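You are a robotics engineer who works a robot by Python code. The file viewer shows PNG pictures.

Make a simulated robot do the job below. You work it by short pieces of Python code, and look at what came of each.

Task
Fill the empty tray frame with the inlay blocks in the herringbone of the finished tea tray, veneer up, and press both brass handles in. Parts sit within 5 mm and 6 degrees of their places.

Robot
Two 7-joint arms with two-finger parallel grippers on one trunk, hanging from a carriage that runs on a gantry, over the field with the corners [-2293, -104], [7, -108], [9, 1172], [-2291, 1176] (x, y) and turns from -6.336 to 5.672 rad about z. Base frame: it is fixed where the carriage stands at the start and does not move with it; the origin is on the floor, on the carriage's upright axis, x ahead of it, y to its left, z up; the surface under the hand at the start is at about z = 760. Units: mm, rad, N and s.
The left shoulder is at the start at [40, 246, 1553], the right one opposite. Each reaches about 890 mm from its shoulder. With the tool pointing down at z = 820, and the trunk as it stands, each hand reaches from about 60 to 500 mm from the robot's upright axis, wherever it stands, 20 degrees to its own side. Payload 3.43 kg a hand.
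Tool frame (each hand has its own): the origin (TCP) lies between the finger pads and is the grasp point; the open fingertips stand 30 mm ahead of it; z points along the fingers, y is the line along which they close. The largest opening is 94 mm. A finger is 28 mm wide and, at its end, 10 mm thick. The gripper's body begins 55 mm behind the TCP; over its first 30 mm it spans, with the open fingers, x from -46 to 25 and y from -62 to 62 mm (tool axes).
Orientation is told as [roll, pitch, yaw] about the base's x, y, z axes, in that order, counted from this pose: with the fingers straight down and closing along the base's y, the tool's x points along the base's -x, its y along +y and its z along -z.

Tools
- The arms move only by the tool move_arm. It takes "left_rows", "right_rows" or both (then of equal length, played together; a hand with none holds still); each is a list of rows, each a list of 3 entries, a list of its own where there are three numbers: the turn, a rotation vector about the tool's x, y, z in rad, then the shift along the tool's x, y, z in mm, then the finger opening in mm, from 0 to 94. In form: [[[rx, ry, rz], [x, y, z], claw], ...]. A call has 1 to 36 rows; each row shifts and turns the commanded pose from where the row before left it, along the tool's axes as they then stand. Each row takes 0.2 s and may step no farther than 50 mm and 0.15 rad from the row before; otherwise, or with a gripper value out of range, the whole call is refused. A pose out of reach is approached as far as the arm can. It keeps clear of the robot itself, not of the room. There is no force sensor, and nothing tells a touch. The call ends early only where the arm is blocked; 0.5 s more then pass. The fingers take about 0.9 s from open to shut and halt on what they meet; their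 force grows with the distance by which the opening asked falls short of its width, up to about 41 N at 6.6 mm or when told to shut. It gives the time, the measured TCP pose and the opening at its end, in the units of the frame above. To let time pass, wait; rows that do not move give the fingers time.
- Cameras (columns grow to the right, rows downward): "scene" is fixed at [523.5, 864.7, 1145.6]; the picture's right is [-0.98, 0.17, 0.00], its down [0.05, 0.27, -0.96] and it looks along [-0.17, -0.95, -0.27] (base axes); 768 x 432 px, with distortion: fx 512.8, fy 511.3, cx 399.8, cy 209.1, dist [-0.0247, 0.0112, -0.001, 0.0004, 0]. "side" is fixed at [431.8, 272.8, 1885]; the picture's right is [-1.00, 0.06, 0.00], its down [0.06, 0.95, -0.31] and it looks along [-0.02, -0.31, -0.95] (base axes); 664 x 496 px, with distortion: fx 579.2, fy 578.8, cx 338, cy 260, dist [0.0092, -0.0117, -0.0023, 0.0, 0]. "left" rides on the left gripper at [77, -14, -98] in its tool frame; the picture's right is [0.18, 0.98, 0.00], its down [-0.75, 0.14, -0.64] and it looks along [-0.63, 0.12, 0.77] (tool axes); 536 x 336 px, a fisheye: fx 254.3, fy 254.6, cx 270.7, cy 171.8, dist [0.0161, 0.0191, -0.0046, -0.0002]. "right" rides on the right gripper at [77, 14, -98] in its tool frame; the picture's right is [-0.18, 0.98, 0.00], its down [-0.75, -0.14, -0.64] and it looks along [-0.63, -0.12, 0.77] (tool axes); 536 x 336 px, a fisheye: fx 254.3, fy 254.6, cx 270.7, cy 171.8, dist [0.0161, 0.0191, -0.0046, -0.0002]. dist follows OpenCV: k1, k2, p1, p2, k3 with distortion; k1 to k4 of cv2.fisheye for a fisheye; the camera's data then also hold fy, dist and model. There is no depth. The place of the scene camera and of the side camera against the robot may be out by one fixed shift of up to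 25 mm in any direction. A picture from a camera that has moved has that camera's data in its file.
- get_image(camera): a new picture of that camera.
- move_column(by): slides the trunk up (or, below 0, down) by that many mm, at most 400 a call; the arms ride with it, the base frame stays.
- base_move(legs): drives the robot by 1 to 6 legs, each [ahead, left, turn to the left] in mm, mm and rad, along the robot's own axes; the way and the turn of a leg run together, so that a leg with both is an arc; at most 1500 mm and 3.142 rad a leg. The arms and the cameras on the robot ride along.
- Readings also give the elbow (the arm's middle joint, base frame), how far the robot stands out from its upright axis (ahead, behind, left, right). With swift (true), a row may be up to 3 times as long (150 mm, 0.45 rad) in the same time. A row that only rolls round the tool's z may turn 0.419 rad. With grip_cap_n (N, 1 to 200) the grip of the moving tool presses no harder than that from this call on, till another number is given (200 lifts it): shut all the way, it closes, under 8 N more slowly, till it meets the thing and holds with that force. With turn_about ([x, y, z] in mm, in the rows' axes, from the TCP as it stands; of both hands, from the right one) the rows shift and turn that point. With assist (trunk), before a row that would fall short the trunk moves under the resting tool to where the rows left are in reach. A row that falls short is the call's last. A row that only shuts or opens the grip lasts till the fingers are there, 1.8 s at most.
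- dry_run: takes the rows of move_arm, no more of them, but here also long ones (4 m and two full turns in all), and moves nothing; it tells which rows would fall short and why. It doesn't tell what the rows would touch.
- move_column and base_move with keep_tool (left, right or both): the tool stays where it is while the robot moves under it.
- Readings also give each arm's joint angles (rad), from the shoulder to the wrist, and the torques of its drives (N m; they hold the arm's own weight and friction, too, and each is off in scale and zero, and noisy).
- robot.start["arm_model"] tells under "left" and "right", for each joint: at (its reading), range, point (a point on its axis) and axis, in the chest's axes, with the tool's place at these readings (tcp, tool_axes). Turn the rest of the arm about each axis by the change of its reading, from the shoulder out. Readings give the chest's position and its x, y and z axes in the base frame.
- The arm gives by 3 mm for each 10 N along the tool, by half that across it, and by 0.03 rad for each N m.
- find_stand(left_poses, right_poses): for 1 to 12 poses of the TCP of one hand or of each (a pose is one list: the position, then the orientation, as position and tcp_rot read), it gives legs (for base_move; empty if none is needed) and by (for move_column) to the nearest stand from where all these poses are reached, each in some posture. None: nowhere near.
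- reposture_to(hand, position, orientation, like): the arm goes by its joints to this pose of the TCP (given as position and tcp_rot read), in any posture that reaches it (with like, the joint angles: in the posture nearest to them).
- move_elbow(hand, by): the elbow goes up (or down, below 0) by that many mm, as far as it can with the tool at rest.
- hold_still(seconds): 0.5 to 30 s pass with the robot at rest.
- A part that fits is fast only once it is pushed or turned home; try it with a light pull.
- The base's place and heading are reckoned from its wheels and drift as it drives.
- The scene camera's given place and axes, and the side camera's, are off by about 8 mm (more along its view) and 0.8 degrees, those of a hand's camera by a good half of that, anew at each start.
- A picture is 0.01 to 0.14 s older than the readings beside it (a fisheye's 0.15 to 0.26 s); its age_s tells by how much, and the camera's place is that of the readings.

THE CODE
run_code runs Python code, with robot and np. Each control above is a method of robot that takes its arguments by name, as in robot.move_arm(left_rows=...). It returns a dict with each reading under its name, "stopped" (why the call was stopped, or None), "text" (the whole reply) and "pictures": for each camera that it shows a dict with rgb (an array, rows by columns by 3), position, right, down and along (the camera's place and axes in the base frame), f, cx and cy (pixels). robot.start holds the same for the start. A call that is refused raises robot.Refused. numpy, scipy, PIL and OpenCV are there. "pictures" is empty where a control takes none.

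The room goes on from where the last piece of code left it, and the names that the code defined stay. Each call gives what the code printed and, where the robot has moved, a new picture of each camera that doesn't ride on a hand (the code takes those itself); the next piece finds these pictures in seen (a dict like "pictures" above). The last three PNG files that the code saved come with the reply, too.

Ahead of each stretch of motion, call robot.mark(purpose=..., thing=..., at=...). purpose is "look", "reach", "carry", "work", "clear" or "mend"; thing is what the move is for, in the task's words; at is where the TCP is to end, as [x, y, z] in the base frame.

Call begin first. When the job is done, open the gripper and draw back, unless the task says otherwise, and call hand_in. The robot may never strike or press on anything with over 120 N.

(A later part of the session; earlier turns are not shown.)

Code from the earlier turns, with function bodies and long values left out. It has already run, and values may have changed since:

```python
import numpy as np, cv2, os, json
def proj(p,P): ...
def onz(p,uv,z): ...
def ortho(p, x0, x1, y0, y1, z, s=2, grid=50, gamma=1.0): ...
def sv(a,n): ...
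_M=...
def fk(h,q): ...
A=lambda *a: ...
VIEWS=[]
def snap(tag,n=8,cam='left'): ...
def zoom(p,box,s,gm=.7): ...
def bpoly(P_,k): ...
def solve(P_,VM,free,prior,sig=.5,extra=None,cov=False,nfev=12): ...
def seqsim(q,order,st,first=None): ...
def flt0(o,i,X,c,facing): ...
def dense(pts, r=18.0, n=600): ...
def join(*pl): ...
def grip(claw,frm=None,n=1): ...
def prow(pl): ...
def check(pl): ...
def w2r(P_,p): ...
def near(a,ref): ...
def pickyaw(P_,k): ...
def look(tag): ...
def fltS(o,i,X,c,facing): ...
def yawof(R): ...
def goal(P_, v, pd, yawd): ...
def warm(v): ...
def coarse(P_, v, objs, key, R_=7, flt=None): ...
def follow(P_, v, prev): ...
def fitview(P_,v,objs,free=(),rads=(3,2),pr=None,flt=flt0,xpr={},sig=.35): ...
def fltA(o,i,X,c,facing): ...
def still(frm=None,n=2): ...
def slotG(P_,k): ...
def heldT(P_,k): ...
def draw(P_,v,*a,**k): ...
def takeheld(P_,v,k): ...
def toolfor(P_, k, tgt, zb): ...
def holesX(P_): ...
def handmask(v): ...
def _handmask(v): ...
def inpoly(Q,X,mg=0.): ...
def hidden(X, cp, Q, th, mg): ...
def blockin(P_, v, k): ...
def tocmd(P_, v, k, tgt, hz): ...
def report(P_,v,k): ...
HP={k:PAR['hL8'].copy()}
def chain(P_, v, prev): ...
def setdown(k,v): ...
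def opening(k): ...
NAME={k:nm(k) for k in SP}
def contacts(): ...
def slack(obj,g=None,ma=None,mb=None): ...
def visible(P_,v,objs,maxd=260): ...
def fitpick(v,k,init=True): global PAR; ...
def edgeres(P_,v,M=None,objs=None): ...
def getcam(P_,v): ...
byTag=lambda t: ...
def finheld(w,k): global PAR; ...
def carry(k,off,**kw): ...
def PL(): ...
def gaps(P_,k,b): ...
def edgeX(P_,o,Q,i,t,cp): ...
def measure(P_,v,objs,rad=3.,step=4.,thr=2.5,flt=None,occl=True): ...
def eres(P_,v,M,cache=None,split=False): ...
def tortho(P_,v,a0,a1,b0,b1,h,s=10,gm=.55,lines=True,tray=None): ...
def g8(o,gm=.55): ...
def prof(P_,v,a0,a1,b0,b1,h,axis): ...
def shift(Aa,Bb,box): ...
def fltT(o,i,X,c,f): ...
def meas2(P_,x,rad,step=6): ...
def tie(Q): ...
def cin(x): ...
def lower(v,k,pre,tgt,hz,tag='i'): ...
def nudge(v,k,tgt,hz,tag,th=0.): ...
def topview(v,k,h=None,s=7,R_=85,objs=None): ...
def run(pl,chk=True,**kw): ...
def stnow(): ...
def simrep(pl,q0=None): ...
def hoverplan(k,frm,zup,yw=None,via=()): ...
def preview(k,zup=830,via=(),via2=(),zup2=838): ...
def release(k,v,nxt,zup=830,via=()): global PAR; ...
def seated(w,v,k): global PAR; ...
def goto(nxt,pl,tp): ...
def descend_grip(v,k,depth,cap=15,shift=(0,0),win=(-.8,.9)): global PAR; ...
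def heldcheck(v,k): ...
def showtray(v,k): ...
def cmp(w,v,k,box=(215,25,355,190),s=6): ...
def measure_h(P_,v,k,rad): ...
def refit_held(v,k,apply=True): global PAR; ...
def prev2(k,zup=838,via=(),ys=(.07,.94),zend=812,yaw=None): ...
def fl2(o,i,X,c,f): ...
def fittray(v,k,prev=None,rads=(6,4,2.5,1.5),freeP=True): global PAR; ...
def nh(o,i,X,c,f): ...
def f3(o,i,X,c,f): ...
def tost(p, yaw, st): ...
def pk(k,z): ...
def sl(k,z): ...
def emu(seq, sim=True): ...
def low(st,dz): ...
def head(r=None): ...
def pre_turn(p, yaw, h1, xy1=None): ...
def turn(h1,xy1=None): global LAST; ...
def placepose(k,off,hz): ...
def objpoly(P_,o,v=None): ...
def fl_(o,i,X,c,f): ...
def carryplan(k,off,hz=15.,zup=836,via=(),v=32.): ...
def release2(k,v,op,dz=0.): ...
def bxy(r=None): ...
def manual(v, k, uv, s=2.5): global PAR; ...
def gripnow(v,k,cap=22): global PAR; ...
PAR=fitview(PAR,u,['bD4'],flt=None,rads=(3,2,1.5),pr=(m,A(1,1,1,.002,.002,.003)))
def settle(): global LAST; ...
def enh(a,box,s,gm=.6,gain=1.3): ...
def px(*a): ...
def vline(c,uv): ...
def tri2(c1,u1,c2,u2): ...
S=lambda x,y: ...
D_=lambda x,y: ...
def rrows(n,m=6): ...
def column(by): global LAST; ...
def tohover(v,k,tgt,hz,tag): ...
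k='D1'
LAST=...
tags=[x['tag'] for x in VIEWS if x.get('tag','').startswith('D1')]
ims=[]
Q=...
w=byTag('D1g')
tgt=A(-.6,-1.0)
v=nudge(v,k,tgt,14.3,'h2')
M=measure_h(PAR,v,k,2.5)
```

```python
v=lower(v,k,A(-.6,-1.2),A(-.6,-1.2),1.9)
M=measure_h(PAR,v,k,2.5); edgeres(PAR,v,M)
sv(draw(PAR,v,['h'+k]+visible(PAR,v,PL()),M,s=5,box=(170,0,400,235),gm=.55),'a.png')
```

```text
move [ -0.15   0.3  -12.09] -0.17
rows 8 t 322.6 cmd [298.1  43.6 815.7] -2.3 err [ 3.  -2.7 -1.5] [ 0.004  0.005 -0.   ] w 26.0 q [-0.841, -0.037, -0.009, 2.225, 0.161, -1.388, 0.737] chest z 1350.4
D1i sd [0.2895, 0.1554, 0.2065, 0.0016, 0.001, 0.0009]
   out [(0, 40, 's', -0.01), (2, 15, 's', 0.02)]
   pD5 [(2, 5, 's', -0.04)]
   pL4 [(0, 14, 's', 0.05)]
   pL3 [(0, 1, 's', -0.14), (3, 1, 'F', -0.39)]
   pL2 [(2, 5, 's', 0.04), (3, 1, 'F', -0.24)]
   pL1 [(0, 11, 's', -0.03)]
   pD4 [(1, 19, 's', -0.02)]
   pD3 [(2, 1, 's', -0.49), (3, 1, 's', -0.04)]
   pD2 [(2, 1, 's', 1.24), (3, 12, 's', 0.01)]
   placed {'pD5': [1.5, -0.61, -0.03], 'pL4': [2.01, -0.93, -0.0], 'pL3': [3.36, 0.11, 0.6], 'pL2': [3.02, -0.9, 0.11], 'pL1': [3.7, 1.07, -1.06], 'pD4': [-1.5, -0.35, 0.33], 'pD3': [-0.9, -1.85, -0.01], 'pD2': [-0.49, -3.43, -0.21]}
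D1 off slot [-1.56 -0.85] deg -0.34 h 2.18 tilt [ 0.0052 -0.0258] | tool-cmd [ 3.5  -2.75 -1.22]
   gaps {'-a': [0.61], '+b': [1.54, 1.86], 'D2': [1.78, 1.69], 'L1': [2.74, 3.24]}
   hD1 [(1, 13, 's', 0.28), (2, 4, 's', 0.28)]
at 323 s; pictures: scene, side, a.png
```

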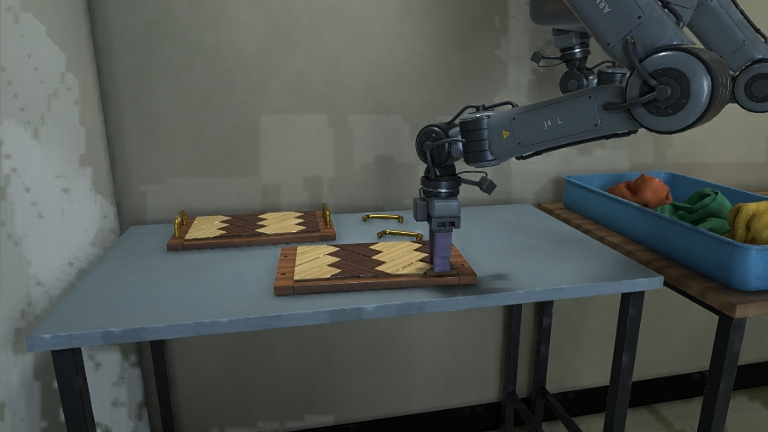

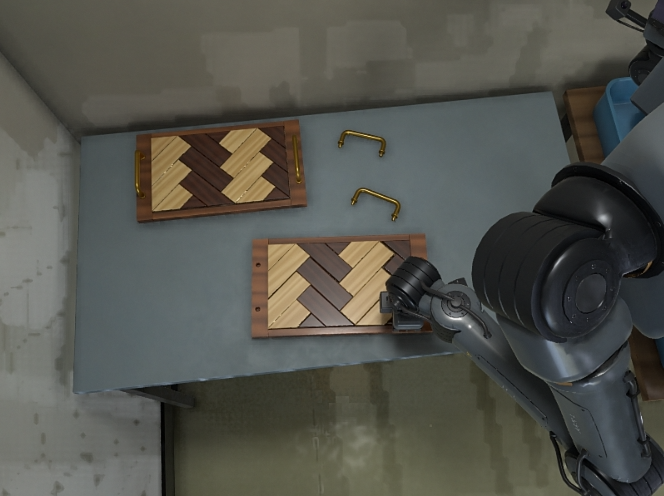

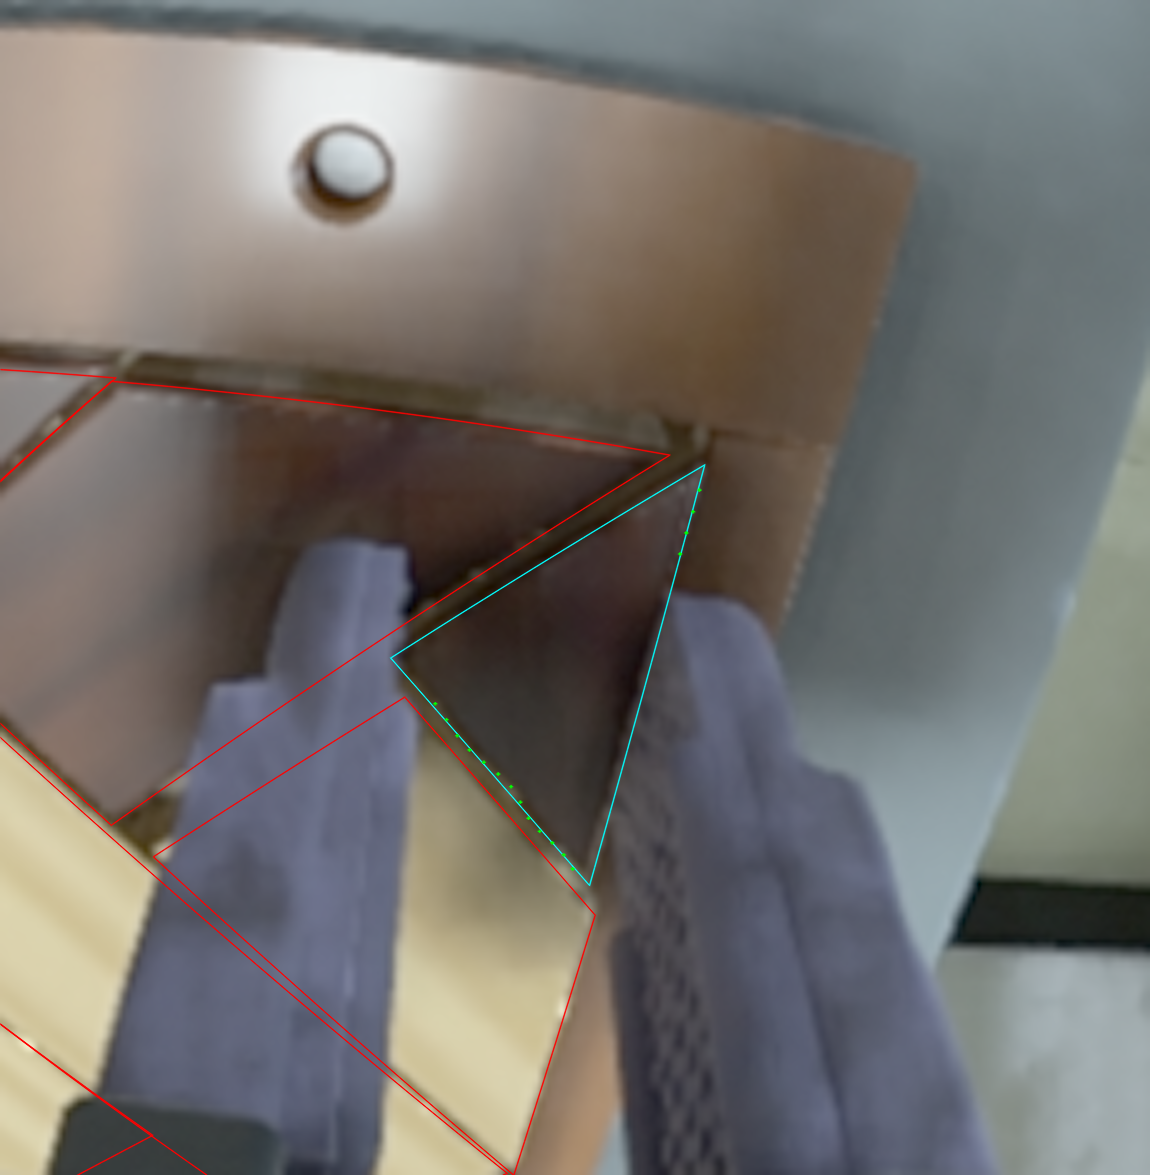

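```python
v=release2(k,v,36)
sv(draw(PAR,v,visible(PAR,v,PL()),None,s=4,box=(110,0,430,300),gm=.55),'a.png')
sv(zoom(v,(110,0,430,300),4,.55),'b.png')
```

```text
rows 1 t 323.6 cmd [298.1  43.6 815.7] -2.3 err [ 3.  -2.7 -1.5] [ 0.004  0.005 -0.   ] w 36.2 q [-0.841, -0.037, -0.009, 2.225, 0.161, -1.388, 0.737] chest z 1350.4
seated D1 [-2.4  -1.63] -0.57 moved [-0.834 -0.783 -0.004]
   pD1 [(0, 1, 'F', -0.42), (1, 2, 's', -0.1), (2, 21, 's', -0.01)]
   gaps {'-a': [-0.17], '+b': [2.21, 2.75], 'D2': [0.76, 0.51], 'L1': [2.82, 3.16]}
at 324 s; pictures: scene, side, a.png, b.png
```

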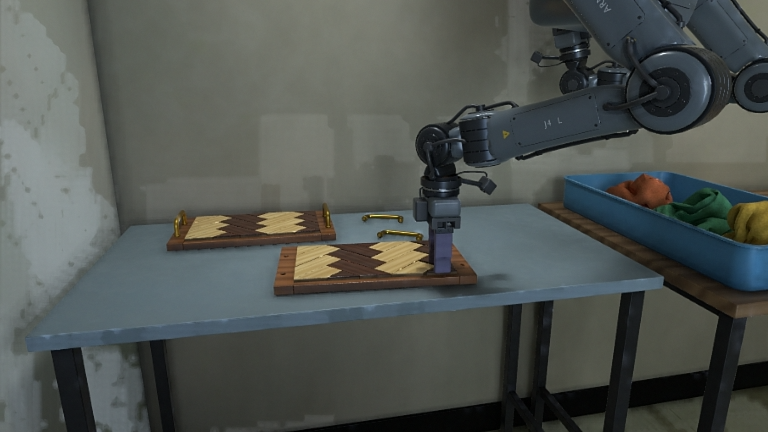

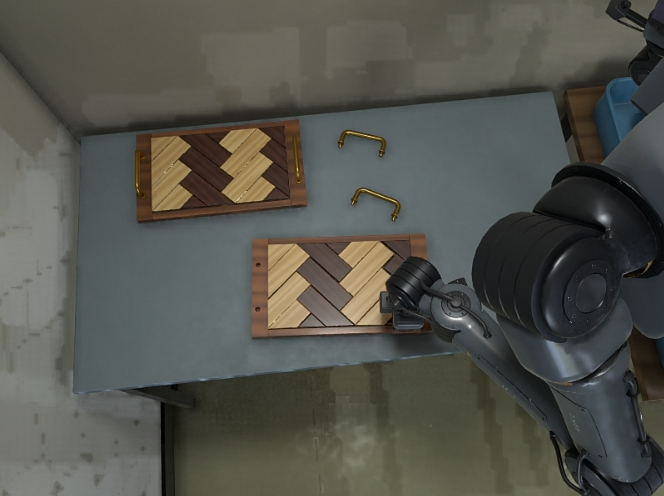

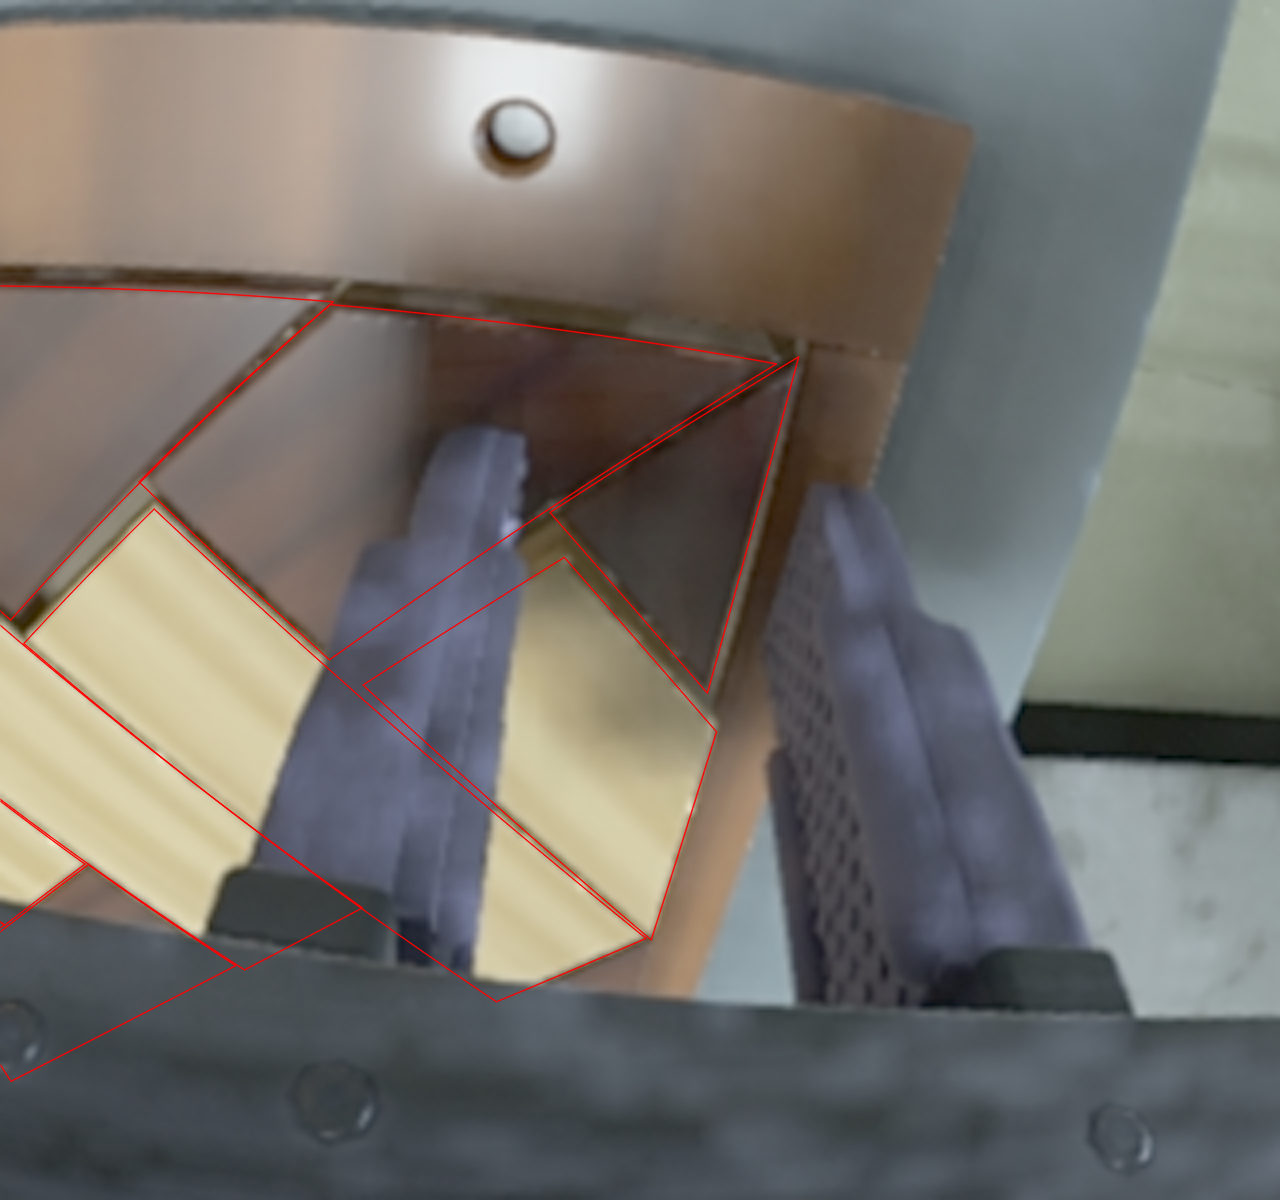

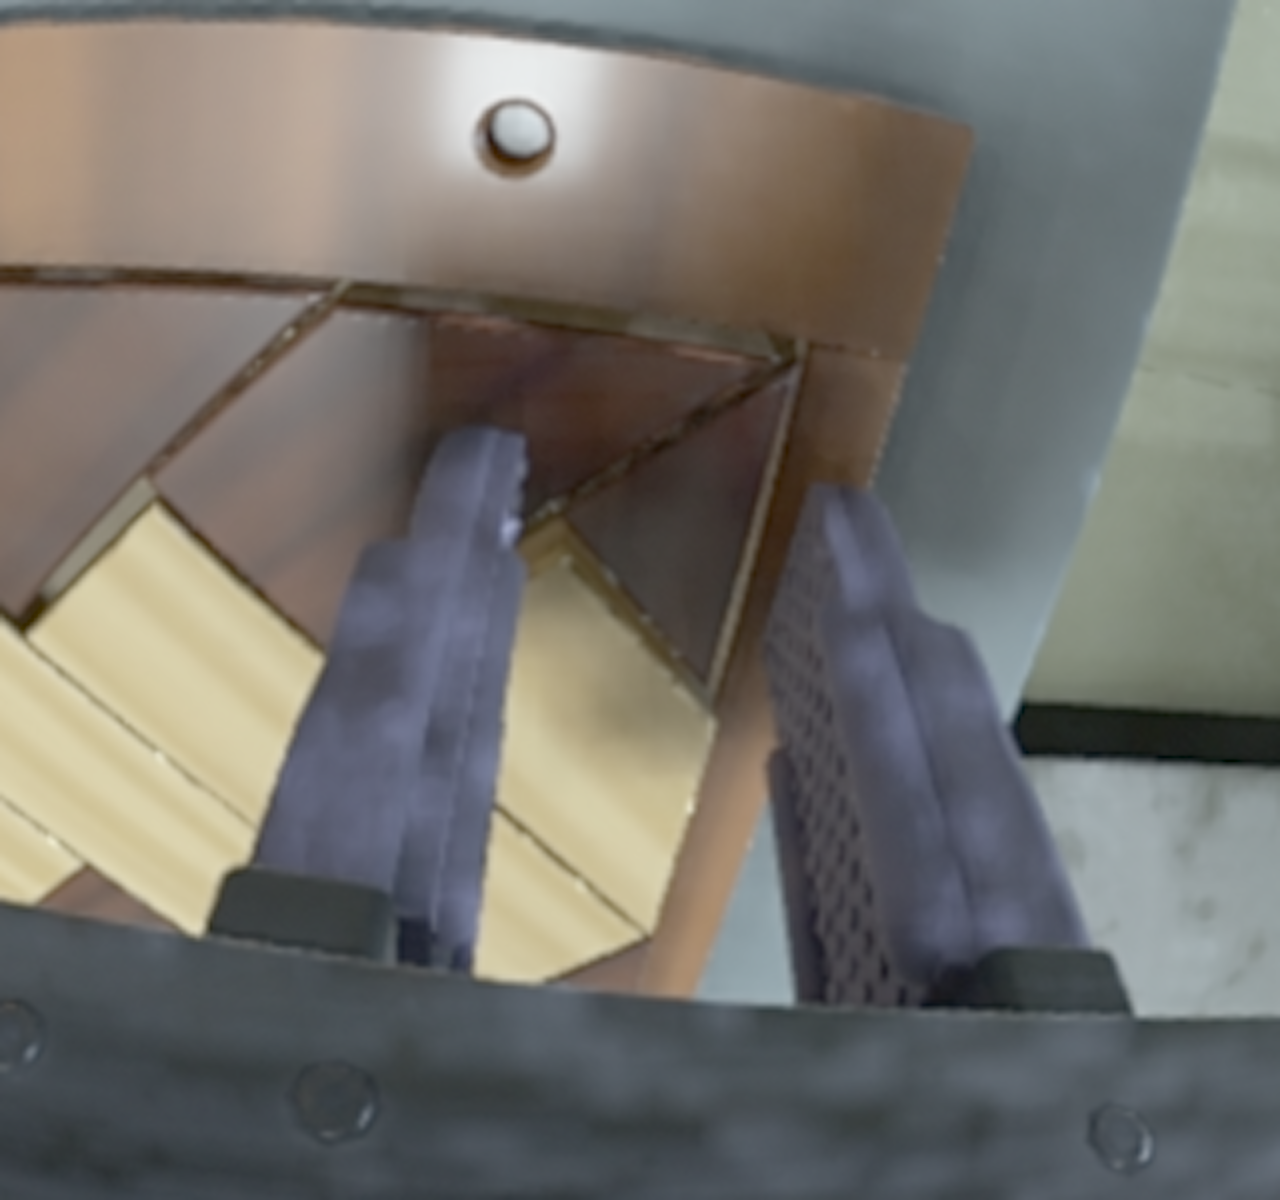

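```python
print({a:np.round(b,4).tolist() for a,b in PAR.items() if not a.startswith(('v','b','p','h')) or a in('hx','hy')})
cands=[]
for w in VIEWS:
    if w.get('cam','left')!='left' or 'v'+w.get('tag','') not in PAR: continue
    try: c=getcam(PAR,w)
    except Exception as e: continue
    out=[]
    for X in (A(325,-195,768),A(343,-338,768)):
        uv=proj(c,X[None])[0]; d=np.linalg.norm(X-c['position']); ok=(20<uv[0]<516)&(15<uv[1]<235)&((X-c['position'])@c['along']>0)
        out.append((round(d),uv.round().astype(int).tolist()) if ok else None)
    if any(out): print(w['tag'],c['position'].round(),out)
```

```text
{'ext': [-4.4672, 0.2313, 10.7543, -0.0111, -0.0026, 0.0051], 'zt': [761.801], 'TH': [12.0], 'H': [15.9], 'F': [9.8], 'g': [0.3723], 'Li': [141.4778], 'Wi': [84.65], 'Lo': [173.3756], 'Wo': [98.7], 'sc': [0.992], 'tray': [412.9087, -31.1572, -0.0258], 'side': [1.2397, 5.5801, -18.0558, 0.003, -0.0031, -0.0016], 'scene': [-0.1249, 1.8867, -22.1676, -0.009, 0.0064, -0.005], 'right': [1.5472, -5.817, -10.1553, 0.0026, -0.003, -0.0058], 'dr1': [0.5735, -0.158, -0.0006], 'rr': [2.0], 'rb': [1.0968], 'dvL': [1.0322], 'dvD': [2.5654], 'hx': [160.0], 'hy': [45.0], 'intr': [0.5143, 0.9167, 0.952, 0.5588, -0.0039], 're': [0.3], 'Lb': [141.2688], 'Wb': [84.2], 'tray0': [412.5193, -31.6711, -0.0265]}
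a1 [ 553.  175. 1137.] [(570, [54, 104]), (666, [53, 156])]
a2 [ 558.  158. 1136.] [(560, [58, 103]), (654, [58, 156])]
D8h [388.  57. 913.] [(297, [21, 151]), None]
D7a [ 123. -199.  897.] [(239, [371, 232]), None]
D7h [381.   7. 911.] [(254, [38, 133]), (376, [26, 208])]
D7i [382.   9. 902.] [(251, [30, 139]), (374, [22, 213])]
D7j [383.   9. 901.] [(250, [28, 140]), (374, [20, 214])]
D7r [383.   9. 900.] [(250, [27, 138]), None]
D6h [374. -37. 911.] [(219, [59, 107]), (335, [37, 198])]
D6i [374. -41. 901.] [(209, [51, 108]), (327, [31, 202])]
D6j [374. -41. 901.] [(209, [51, 108]), (327, [31, 202])]
D6r [374. -41. 901.] [(209, [51, 108]), (327, [31, 202])]
L3a [  57. -263.  899.] [None, (323, [511, 194])]
L3h [397.   3. 915.] [(257, [330, 233]), None]
L2m [470. -51. 919.] [(254, [300, 231]), None]
D4h [225. -52. 915.] [(229, [209, 209]), None]
D4i [225. -54. 901.] [(219, [208, 221]), None]
D4j [224. -56. 900.] [(217, [209, 221]), None]
D4r [224. -56. 900.] [(217, [209, 221]), None]
D3h [240. -15. 912.] [(246, [169, 218]), None]
D3i [241. -14. 901.] [(240, [164, 226]), None]
D3j [239. -13. 901.] [(241, [165, 228]), None]
D3r [238. -14. 901.] [(240, [166, 229]), None]
at 324 s; pictures: none, as the robot has not moved
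```

```python
def ort(t,x0,x1,y0,y1,z,s=5,gm=.6):
    w=byTag(t); c=dict(getcam(PAR,w)); c['rgb']=w['rgb']; o=ortho(c,x0,x1,y0,y1,z,s=s,grid=25,gamma=gm); cv2.putText(o,t,(o.shape[1]-70,o.shape[0]-10),0,.7,(255,255,255),2); return o
ims=[ort(t,260,400,-250,-135,767.5,4.5) for t in ('D6i','D4i','D4h','D3i','D7a','L3h')]
sv(np.vstack([np.hstack(ims[:3]),np.hstack(ims[3:])]),'a.png')
ims=[zoom(byTag(t),(0,0,536,336),1.7,.6) for t in ('D5h','L2a','D2a','L2m')]
sv(np.vstack([np.hstack(ims[:2]),np.hstack(ims[2:])]),'b.png')
print([x['tag'] for x in VIEWS if x['cam']!='left'])
```

```text
['a1side', 'sc0', 'L8scene', 'L8scene2', 'L8scene3', 'sd2', 'sc4', 'sd3', 'sd4', 'sc5', 'SDm', 'SCm', 'SDn', 'SCn', 'SDw', 'SCw']
at 324 s; pictures: a.png, b.png
```

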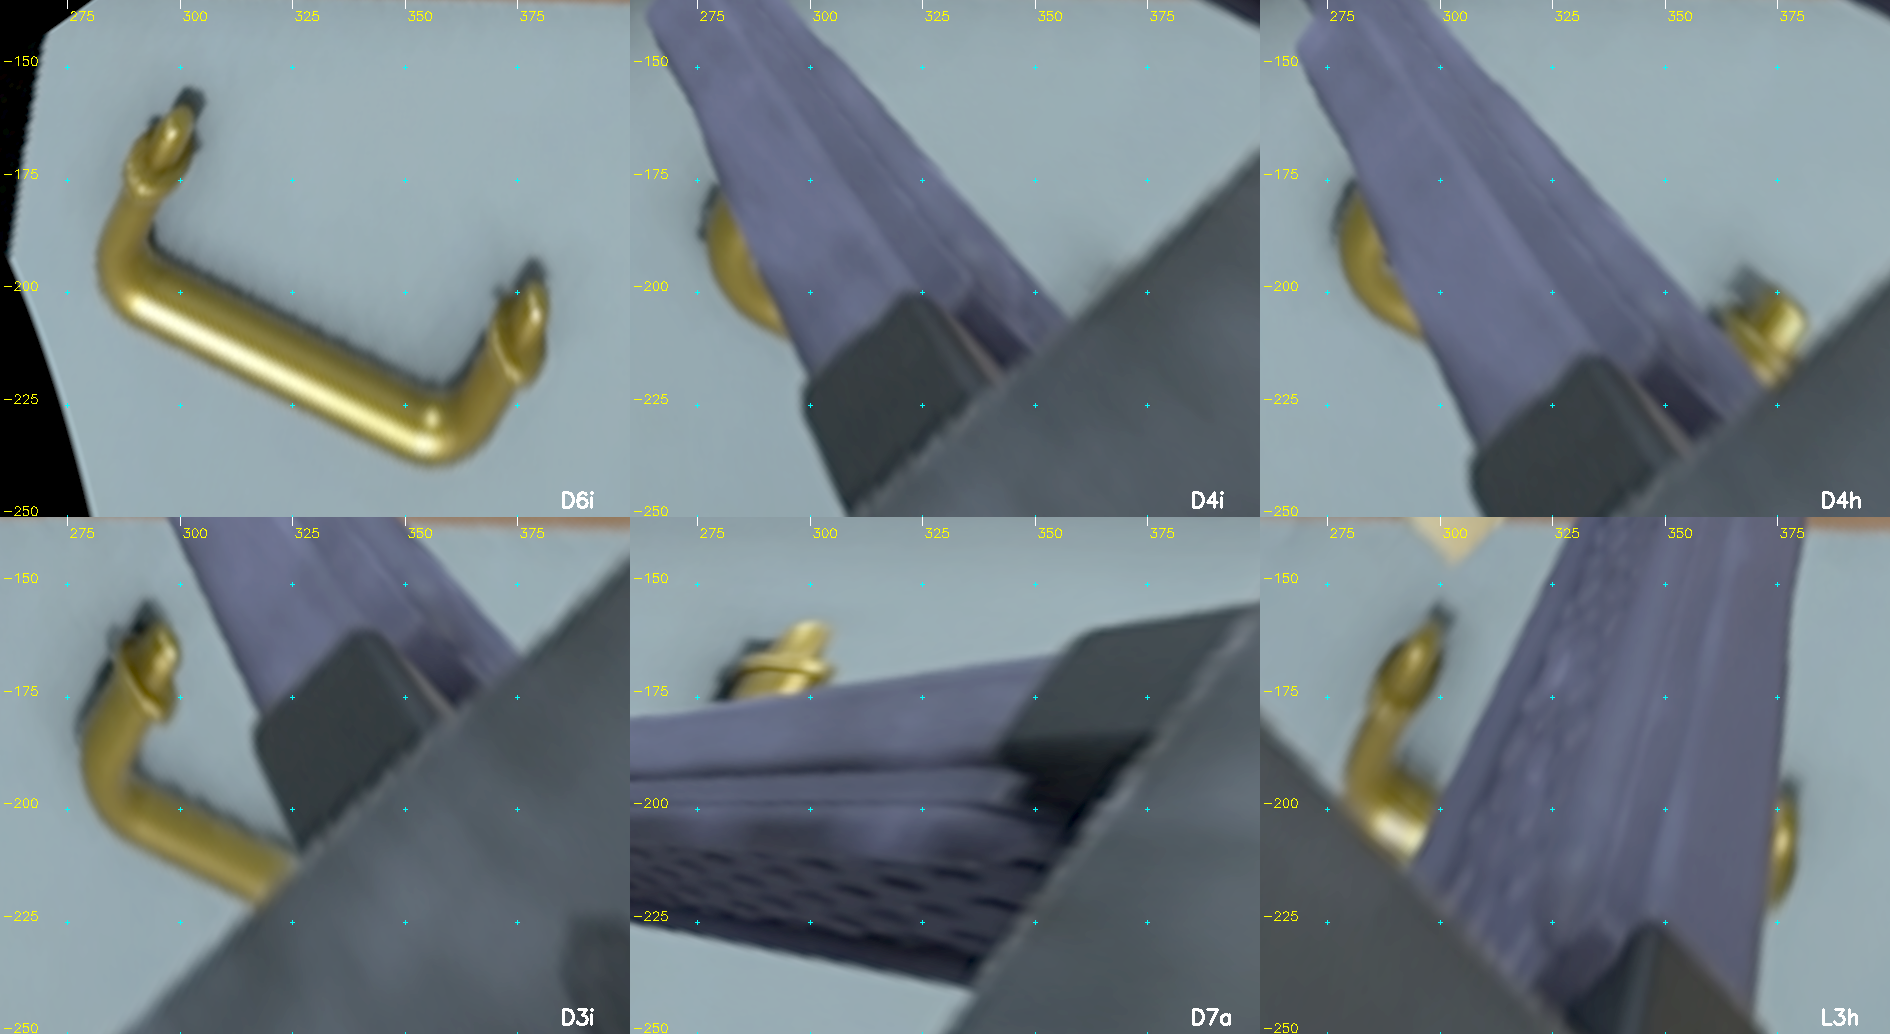

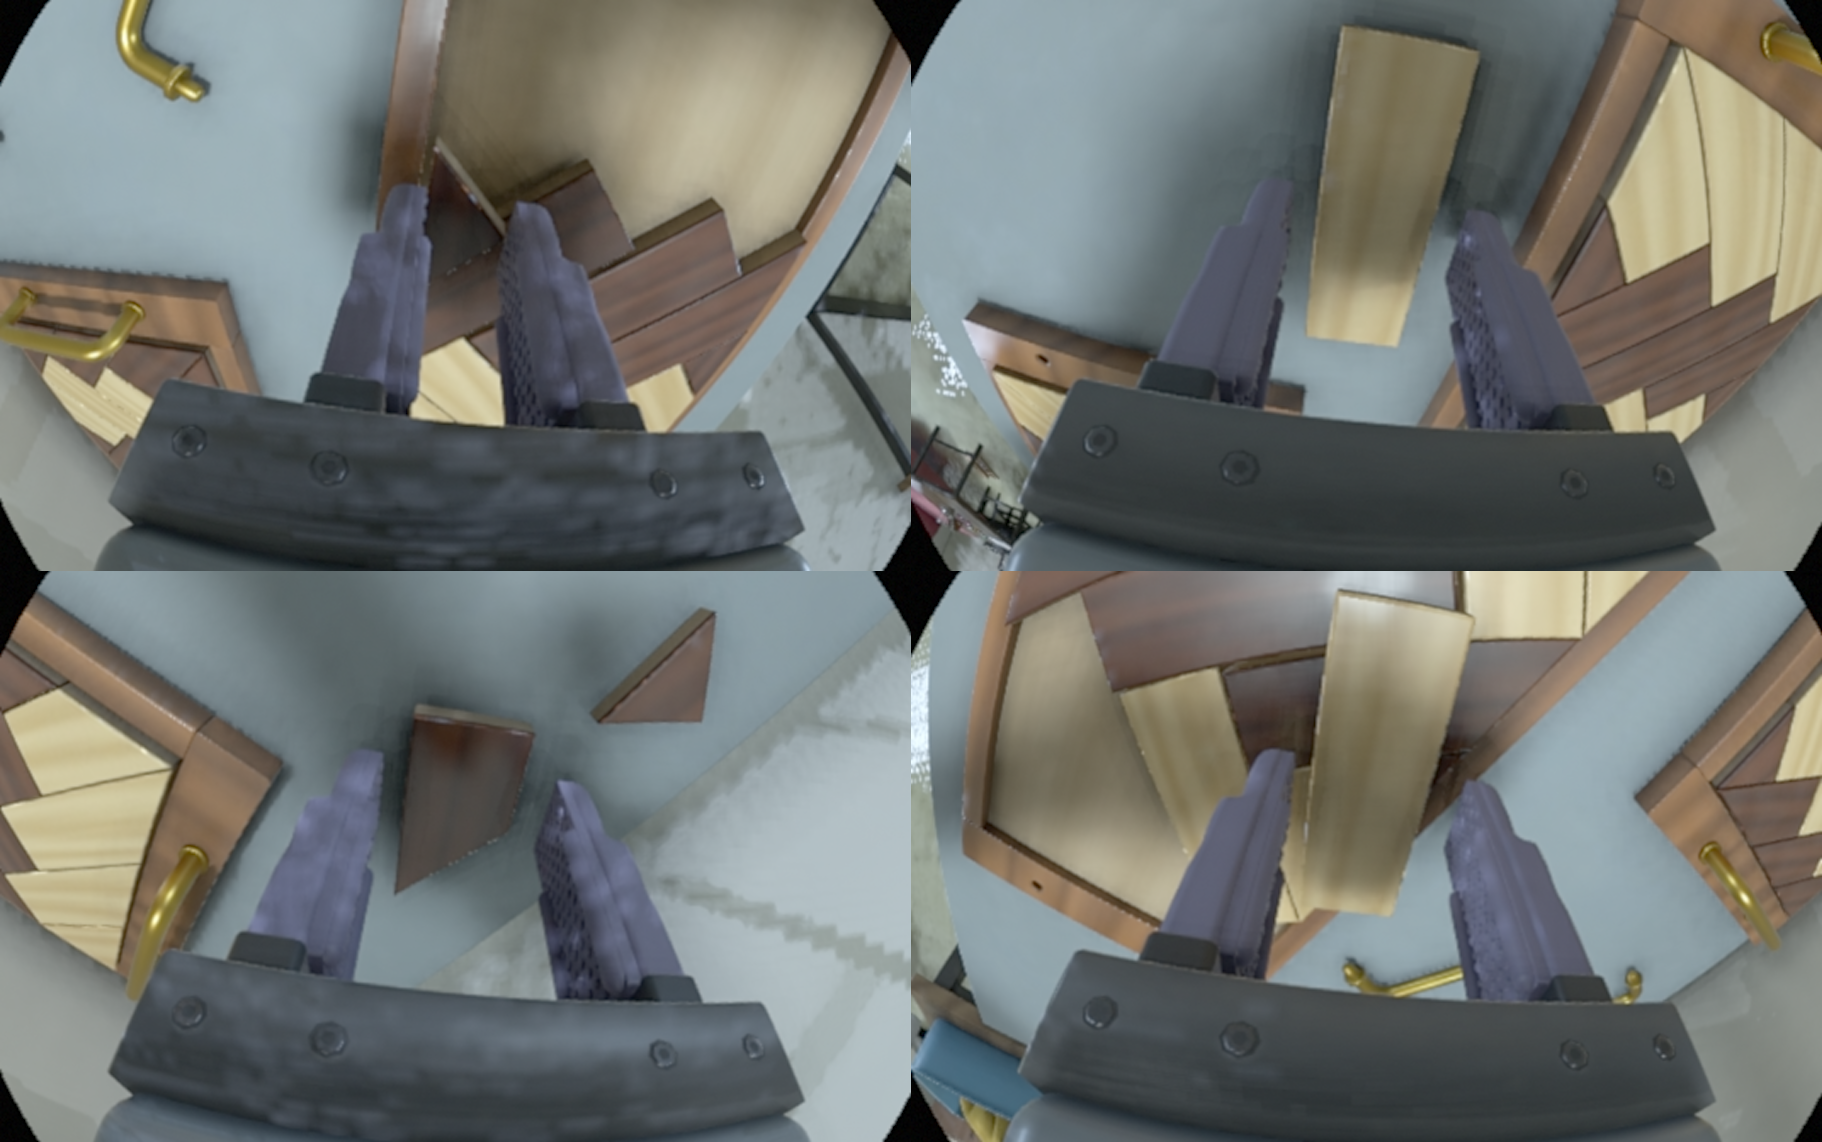

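```python
def zat(t,X,hw=40,s=7,gm=.7,hh=None):
    w=byTag(t) if isinstance(t,str) else t; c=getcam(PAR,w); u,v_=proj(c,np.array(X,float)[None])[0].round().astype(int); hh=hh or hw
    H_,W_=w['rgbf'].shape[:2]; u=int(np.clip(u,hw,W_-hw)); v_=int(np.clip(v_,hh,H_-hh)); o=zoom(w,(u-hw,v_-hh,u+hw,v_+hh),s,gm); cv2.putText(o,w['tag'],(5,22),0,.7,(255,255,255),2); return o
ims=[zat('D5h',[372,-205,768],30,8),zat('D5i',[372,-205,768],30,8),zat('D6i',[372,-205,768],30,8),zat('D7a',[292,-168,768],30,8),zat('D3i',[292,-168,768],30,8),zat('D4h',[372,-205,768],30,8),
     zoom(byTag('D5h'),(30,160,90,220),8),zoom(byTag('D2a'),(75,150,135,210),8),zoom(byTag('L2a'),(476,0,536,60),8)]
sv(np.vstack([np.hstack(ims[:3]),np.hstack(ims[3:6]),np.hstack(ims[6:])]),'a.png')
ims=[zat(t,X,15,16) for t,X in (('D1r',[251,18,777.7]),('D1h',[251,18,777.7]),('D2i',[251,18,777.7]),('D4i',[249,-72,777.7]),('D3i',[249,-72,777.7]),('L1a',[251,18,777.7]))]
sv(np.vstack([np.hstack(ims[:3]),np.hstack(ims[3:6])]),'b.png')
```

```text
at 324 s; pictures: a.png, b.png
```

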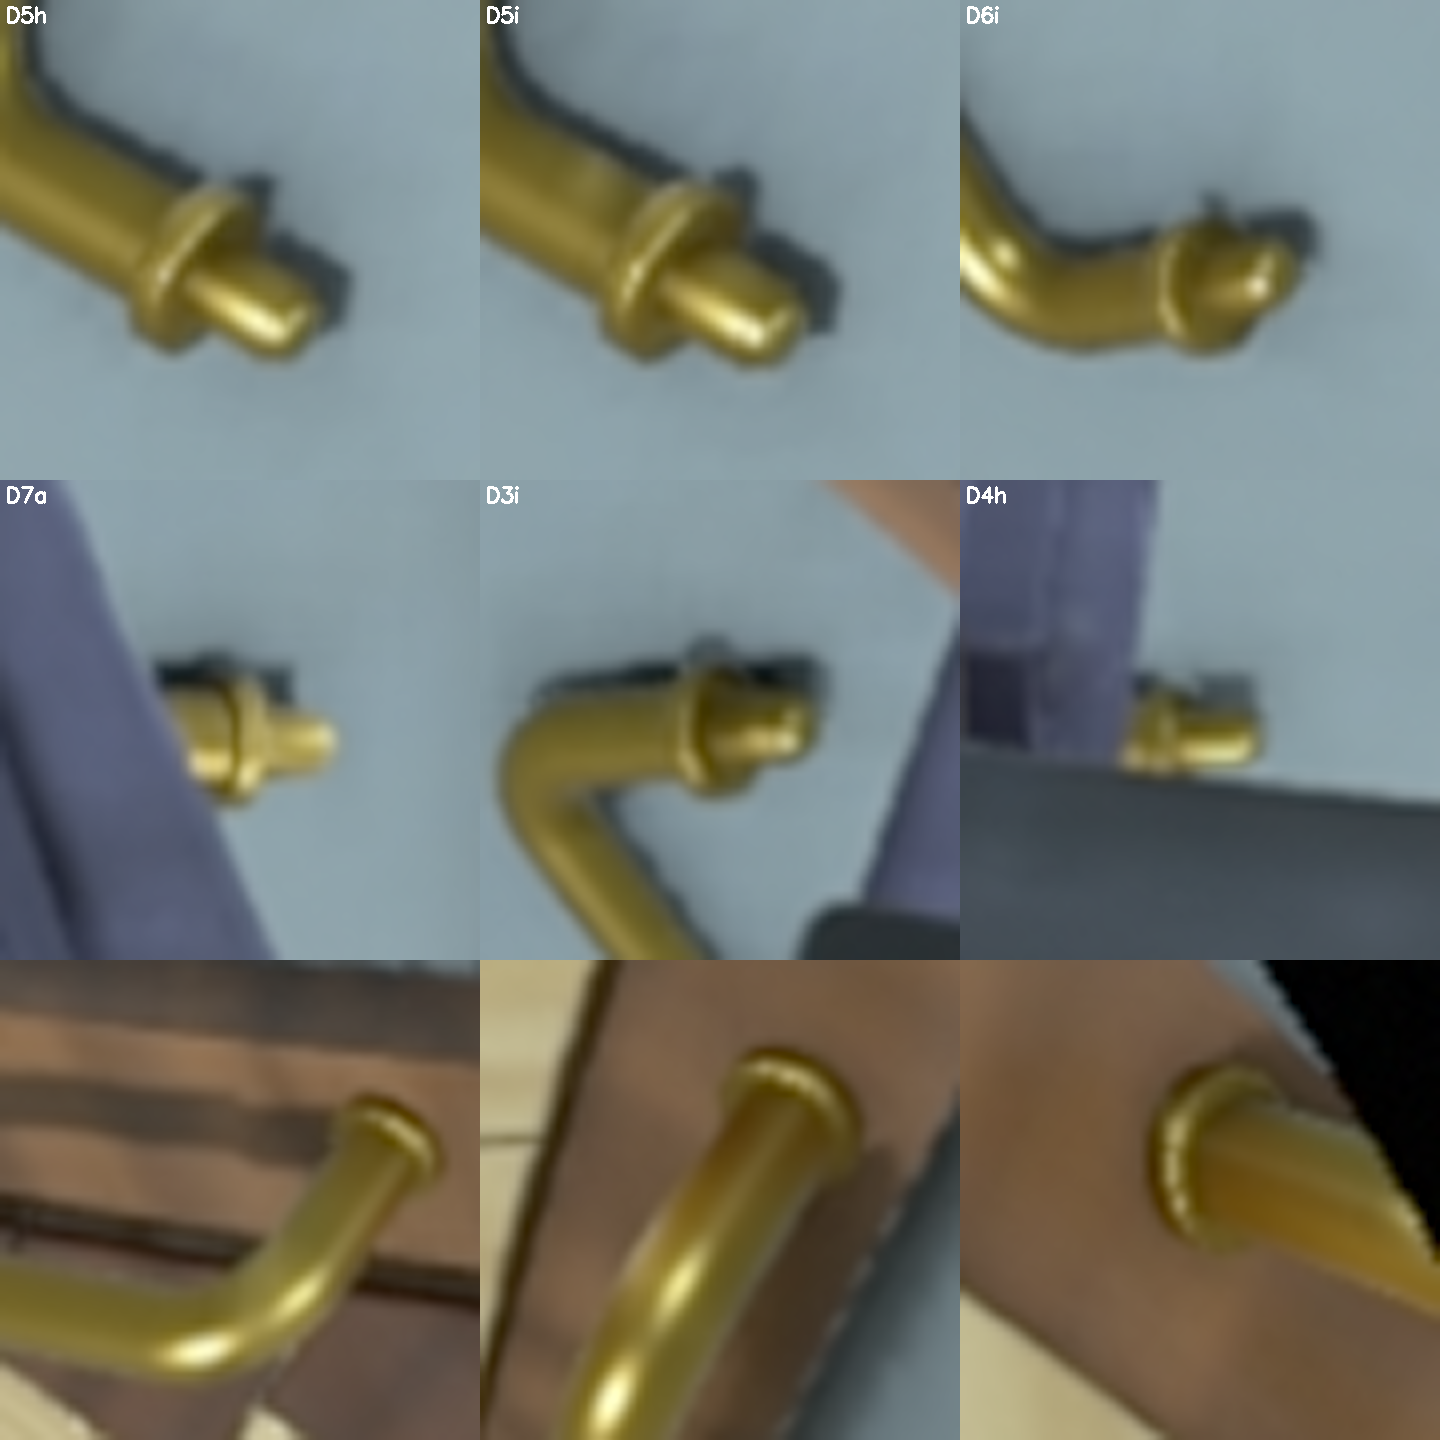

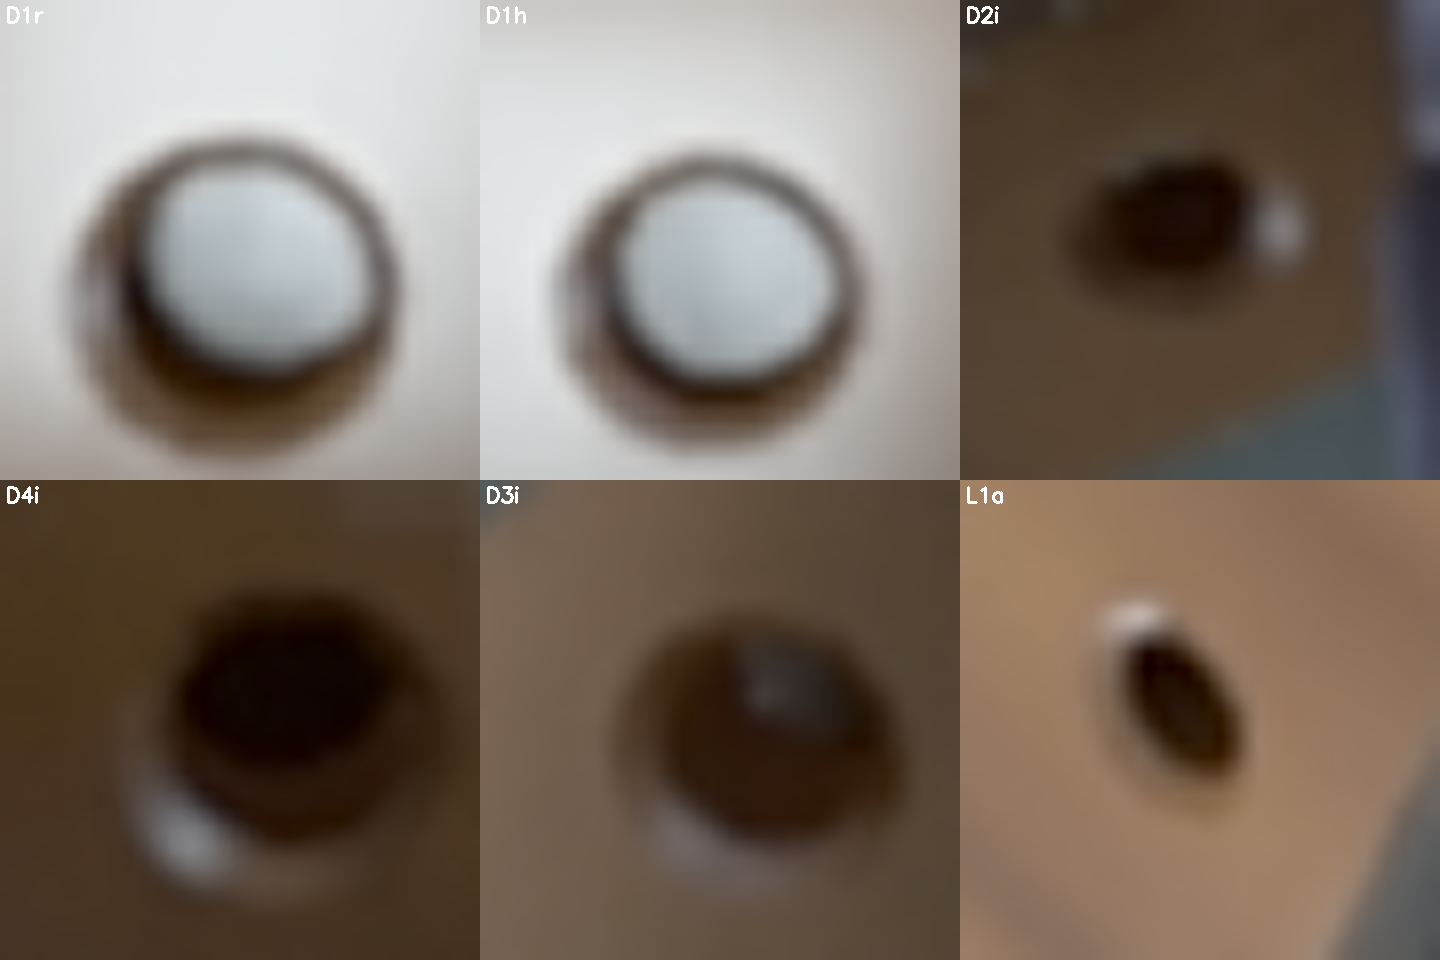

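```python
print(_M['left']['pt'].round(1)); print(_M['left']['ax'].round(2)); print(_M['left']['tcp'],_M['left']['at']); print(_M['right']['rg'])
p,R,pts,axs=fk('left',LAST['left_joint angles']); print(((pts-p)@R).round(1))
sd_=snap('SDx',8,'side'); sc_=snap('SCx',8,'scene')
cs=getcam(PAR,sd_); cc=getcam(PAR,sc_)
print(onz(cs,[[80,137],[553,91],[74,393]],761.8).round(),onz(cc,[[130,226],[531,205],[27,340],[663,277]],761.8).round())
print('floor',onz(cc,[[640,399],[765,386],[500,417]],0).round())
sv(zoom(sc_,(0,0,768,432),2.4,.6),'a.png')
```

```text
[[  40.   173.2    0. ]
 [  40.   246.2    0. ]
 [  76.4  239.2  -94.6]
 [ 189.9  216.7 -304. ]
 [ 467.   157.8 -275.2]
 [ 542.2  144.5 -258.8]
 [ 542.2  144.5 -313.8]]
[[ 0.   -1.    0.  ]
 [ 0.93  0.    0.36]
 [-0.36  0.07  0.93]
 [-0.21 -0.98 -0.01]
 [-0.21  0.04  0.98]
 [-0.17 -0.98  0.  ]
 [ 0.    0.    1.  ]]
[ 542.2  144.5 -448.8] [ 0.36739 -0.06912 -0.19687  1.40883  0.03334 -1.78233  0.17575]
[[-1.15192  2.96706]
 [-0.40143  2.56563]
 [-2.56563  2.56563]
 [ 0.03491  2.51327]
 [-1.46608  1.46608]
 [-2.00713  2.00713]
 [-3.00197  3.00197]]
[[ 134.    46.6 -536.2]
 [  76.1   91.  -536.3]
 [ 124.7  148.6 -468.1]
 [ 225.6  266.  -285.7]
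 [  56.9   51.6 -204.2]
 [  -0.    -0.  -190. ]
 [   0.    -0.  -135. ]]
[[ 952. -396.  762.]
 [ -85. -445.  762.]
 [ 922.  148.  762.]] [[ 948. -387.  762.]
 [ -80. -420.  762.]
 [ 917.  159.  762.]
 [-102.  104.  762.]]
floor [[ -597.  -519.     0.]
 [-1103.  -505.     0.]
 [  -72.  -515.     0.]]
at 324 s; pictures: a.png
```

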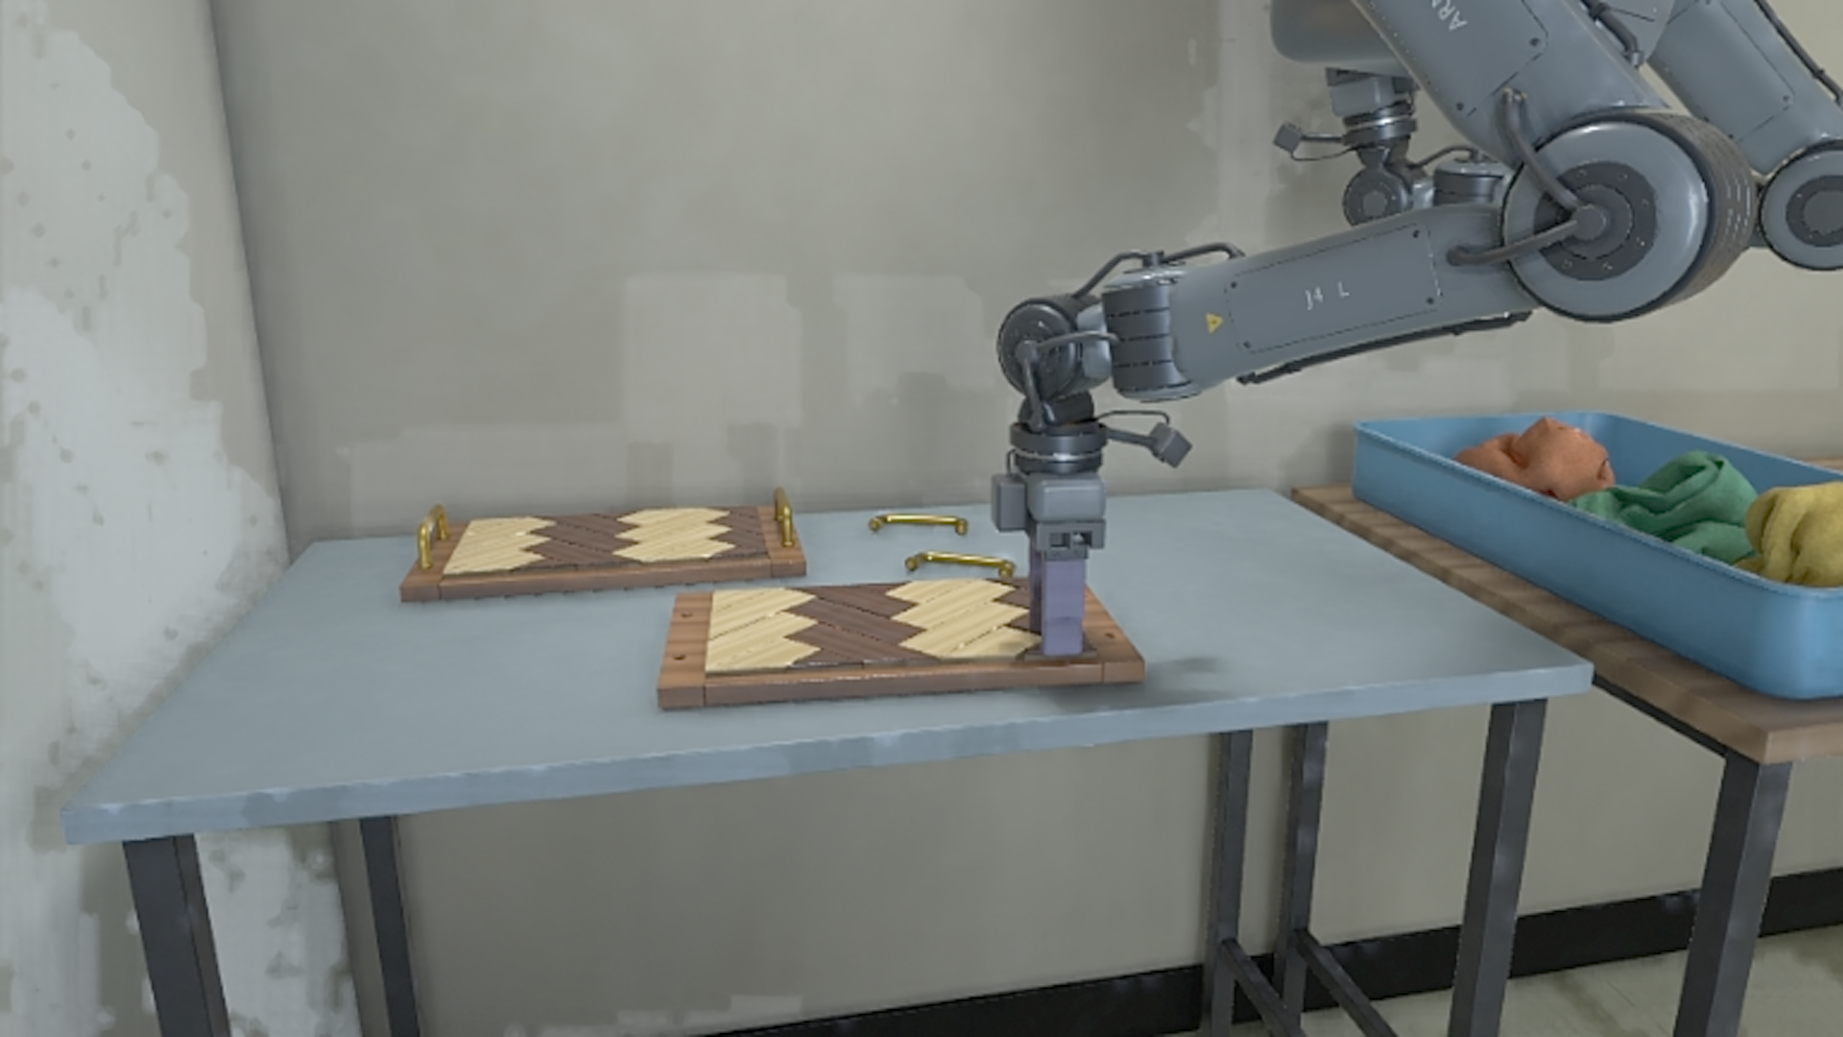

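```python
from scipy.ndimage import gaussian_filter
def wallimg(w,c,y,sl=0.):
    xs=np.arange(750,0,-2.); zs=np.arange(1000,790,-2.); X,Z=np.meshgrid(xs,zs); uv=proj(c,np.stack([X,y+sl*(X-350),Z],-1)).astype(np.float32)
    ok=(uv[...,1]>2)
    return cv2.remap(w['rgbf'].mean(2),uv[...,0],uv[...,1],cv2.INTER_CUBIC),ok,X,Z
res=[]
for y in range(-440,-560,-8):
    a,oa,X,Z=wallimg(sd_,cs,y); b,ob,_,_=wallimg(sc_,cc,y); m=oa&ob&(X>230)&(X<650)&(Z>850)&(Z<990)
    a=gaussian_filter(a,1.2)-gaussian_filter(a,6); b=gaussian_filter(b,1.2)-gaussian_filter(b,6); a=np.clip(a,-3,3); b=np.clip(b,-3,3)
    res.append((y,round(np.corrcoef(a[m],b[m])[0,1],2),int(m.sum())))
print(res)
yb=max(res,key=lambda r:r[1])[0]
a=wallimg(sd_,cs,yb)[0]; b=wallimg(sc_,cc,yb)[0]
f=lambda a:np.clip((a-np.median(a))*5+128,0,255).astype(np.uint8)
sv(cv2.resize(np.vstack([f(a),f(b)]),None,fx=3,fy=3),'a.png')
```

```text
[(-440, np.float64(0.37), 14421), (-448, np.float64(0.33), 14421), (-456, np.float64(0.27), 14421), (-464, np.float64(0.19), 14421), (-472, np.float64(0.07), 14421), (-480, np.float64(0.01), 14421), (-488, np.float64(0.03), 14421), (-496, np.float64(0.03), 14421), (-504, np.float64(0.04), 14418), (-512, np.float64(0.04), 14237), (-520, np.float64(0.01), 13786), (-528, np.float64(0.02), 13053), (-536, np.float64(0.04), 12134), (-544, np.float64(-0.02), 11209), (-552, np.float64(-0.09), 10283)]
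at 324 s; pictures: a.png
```

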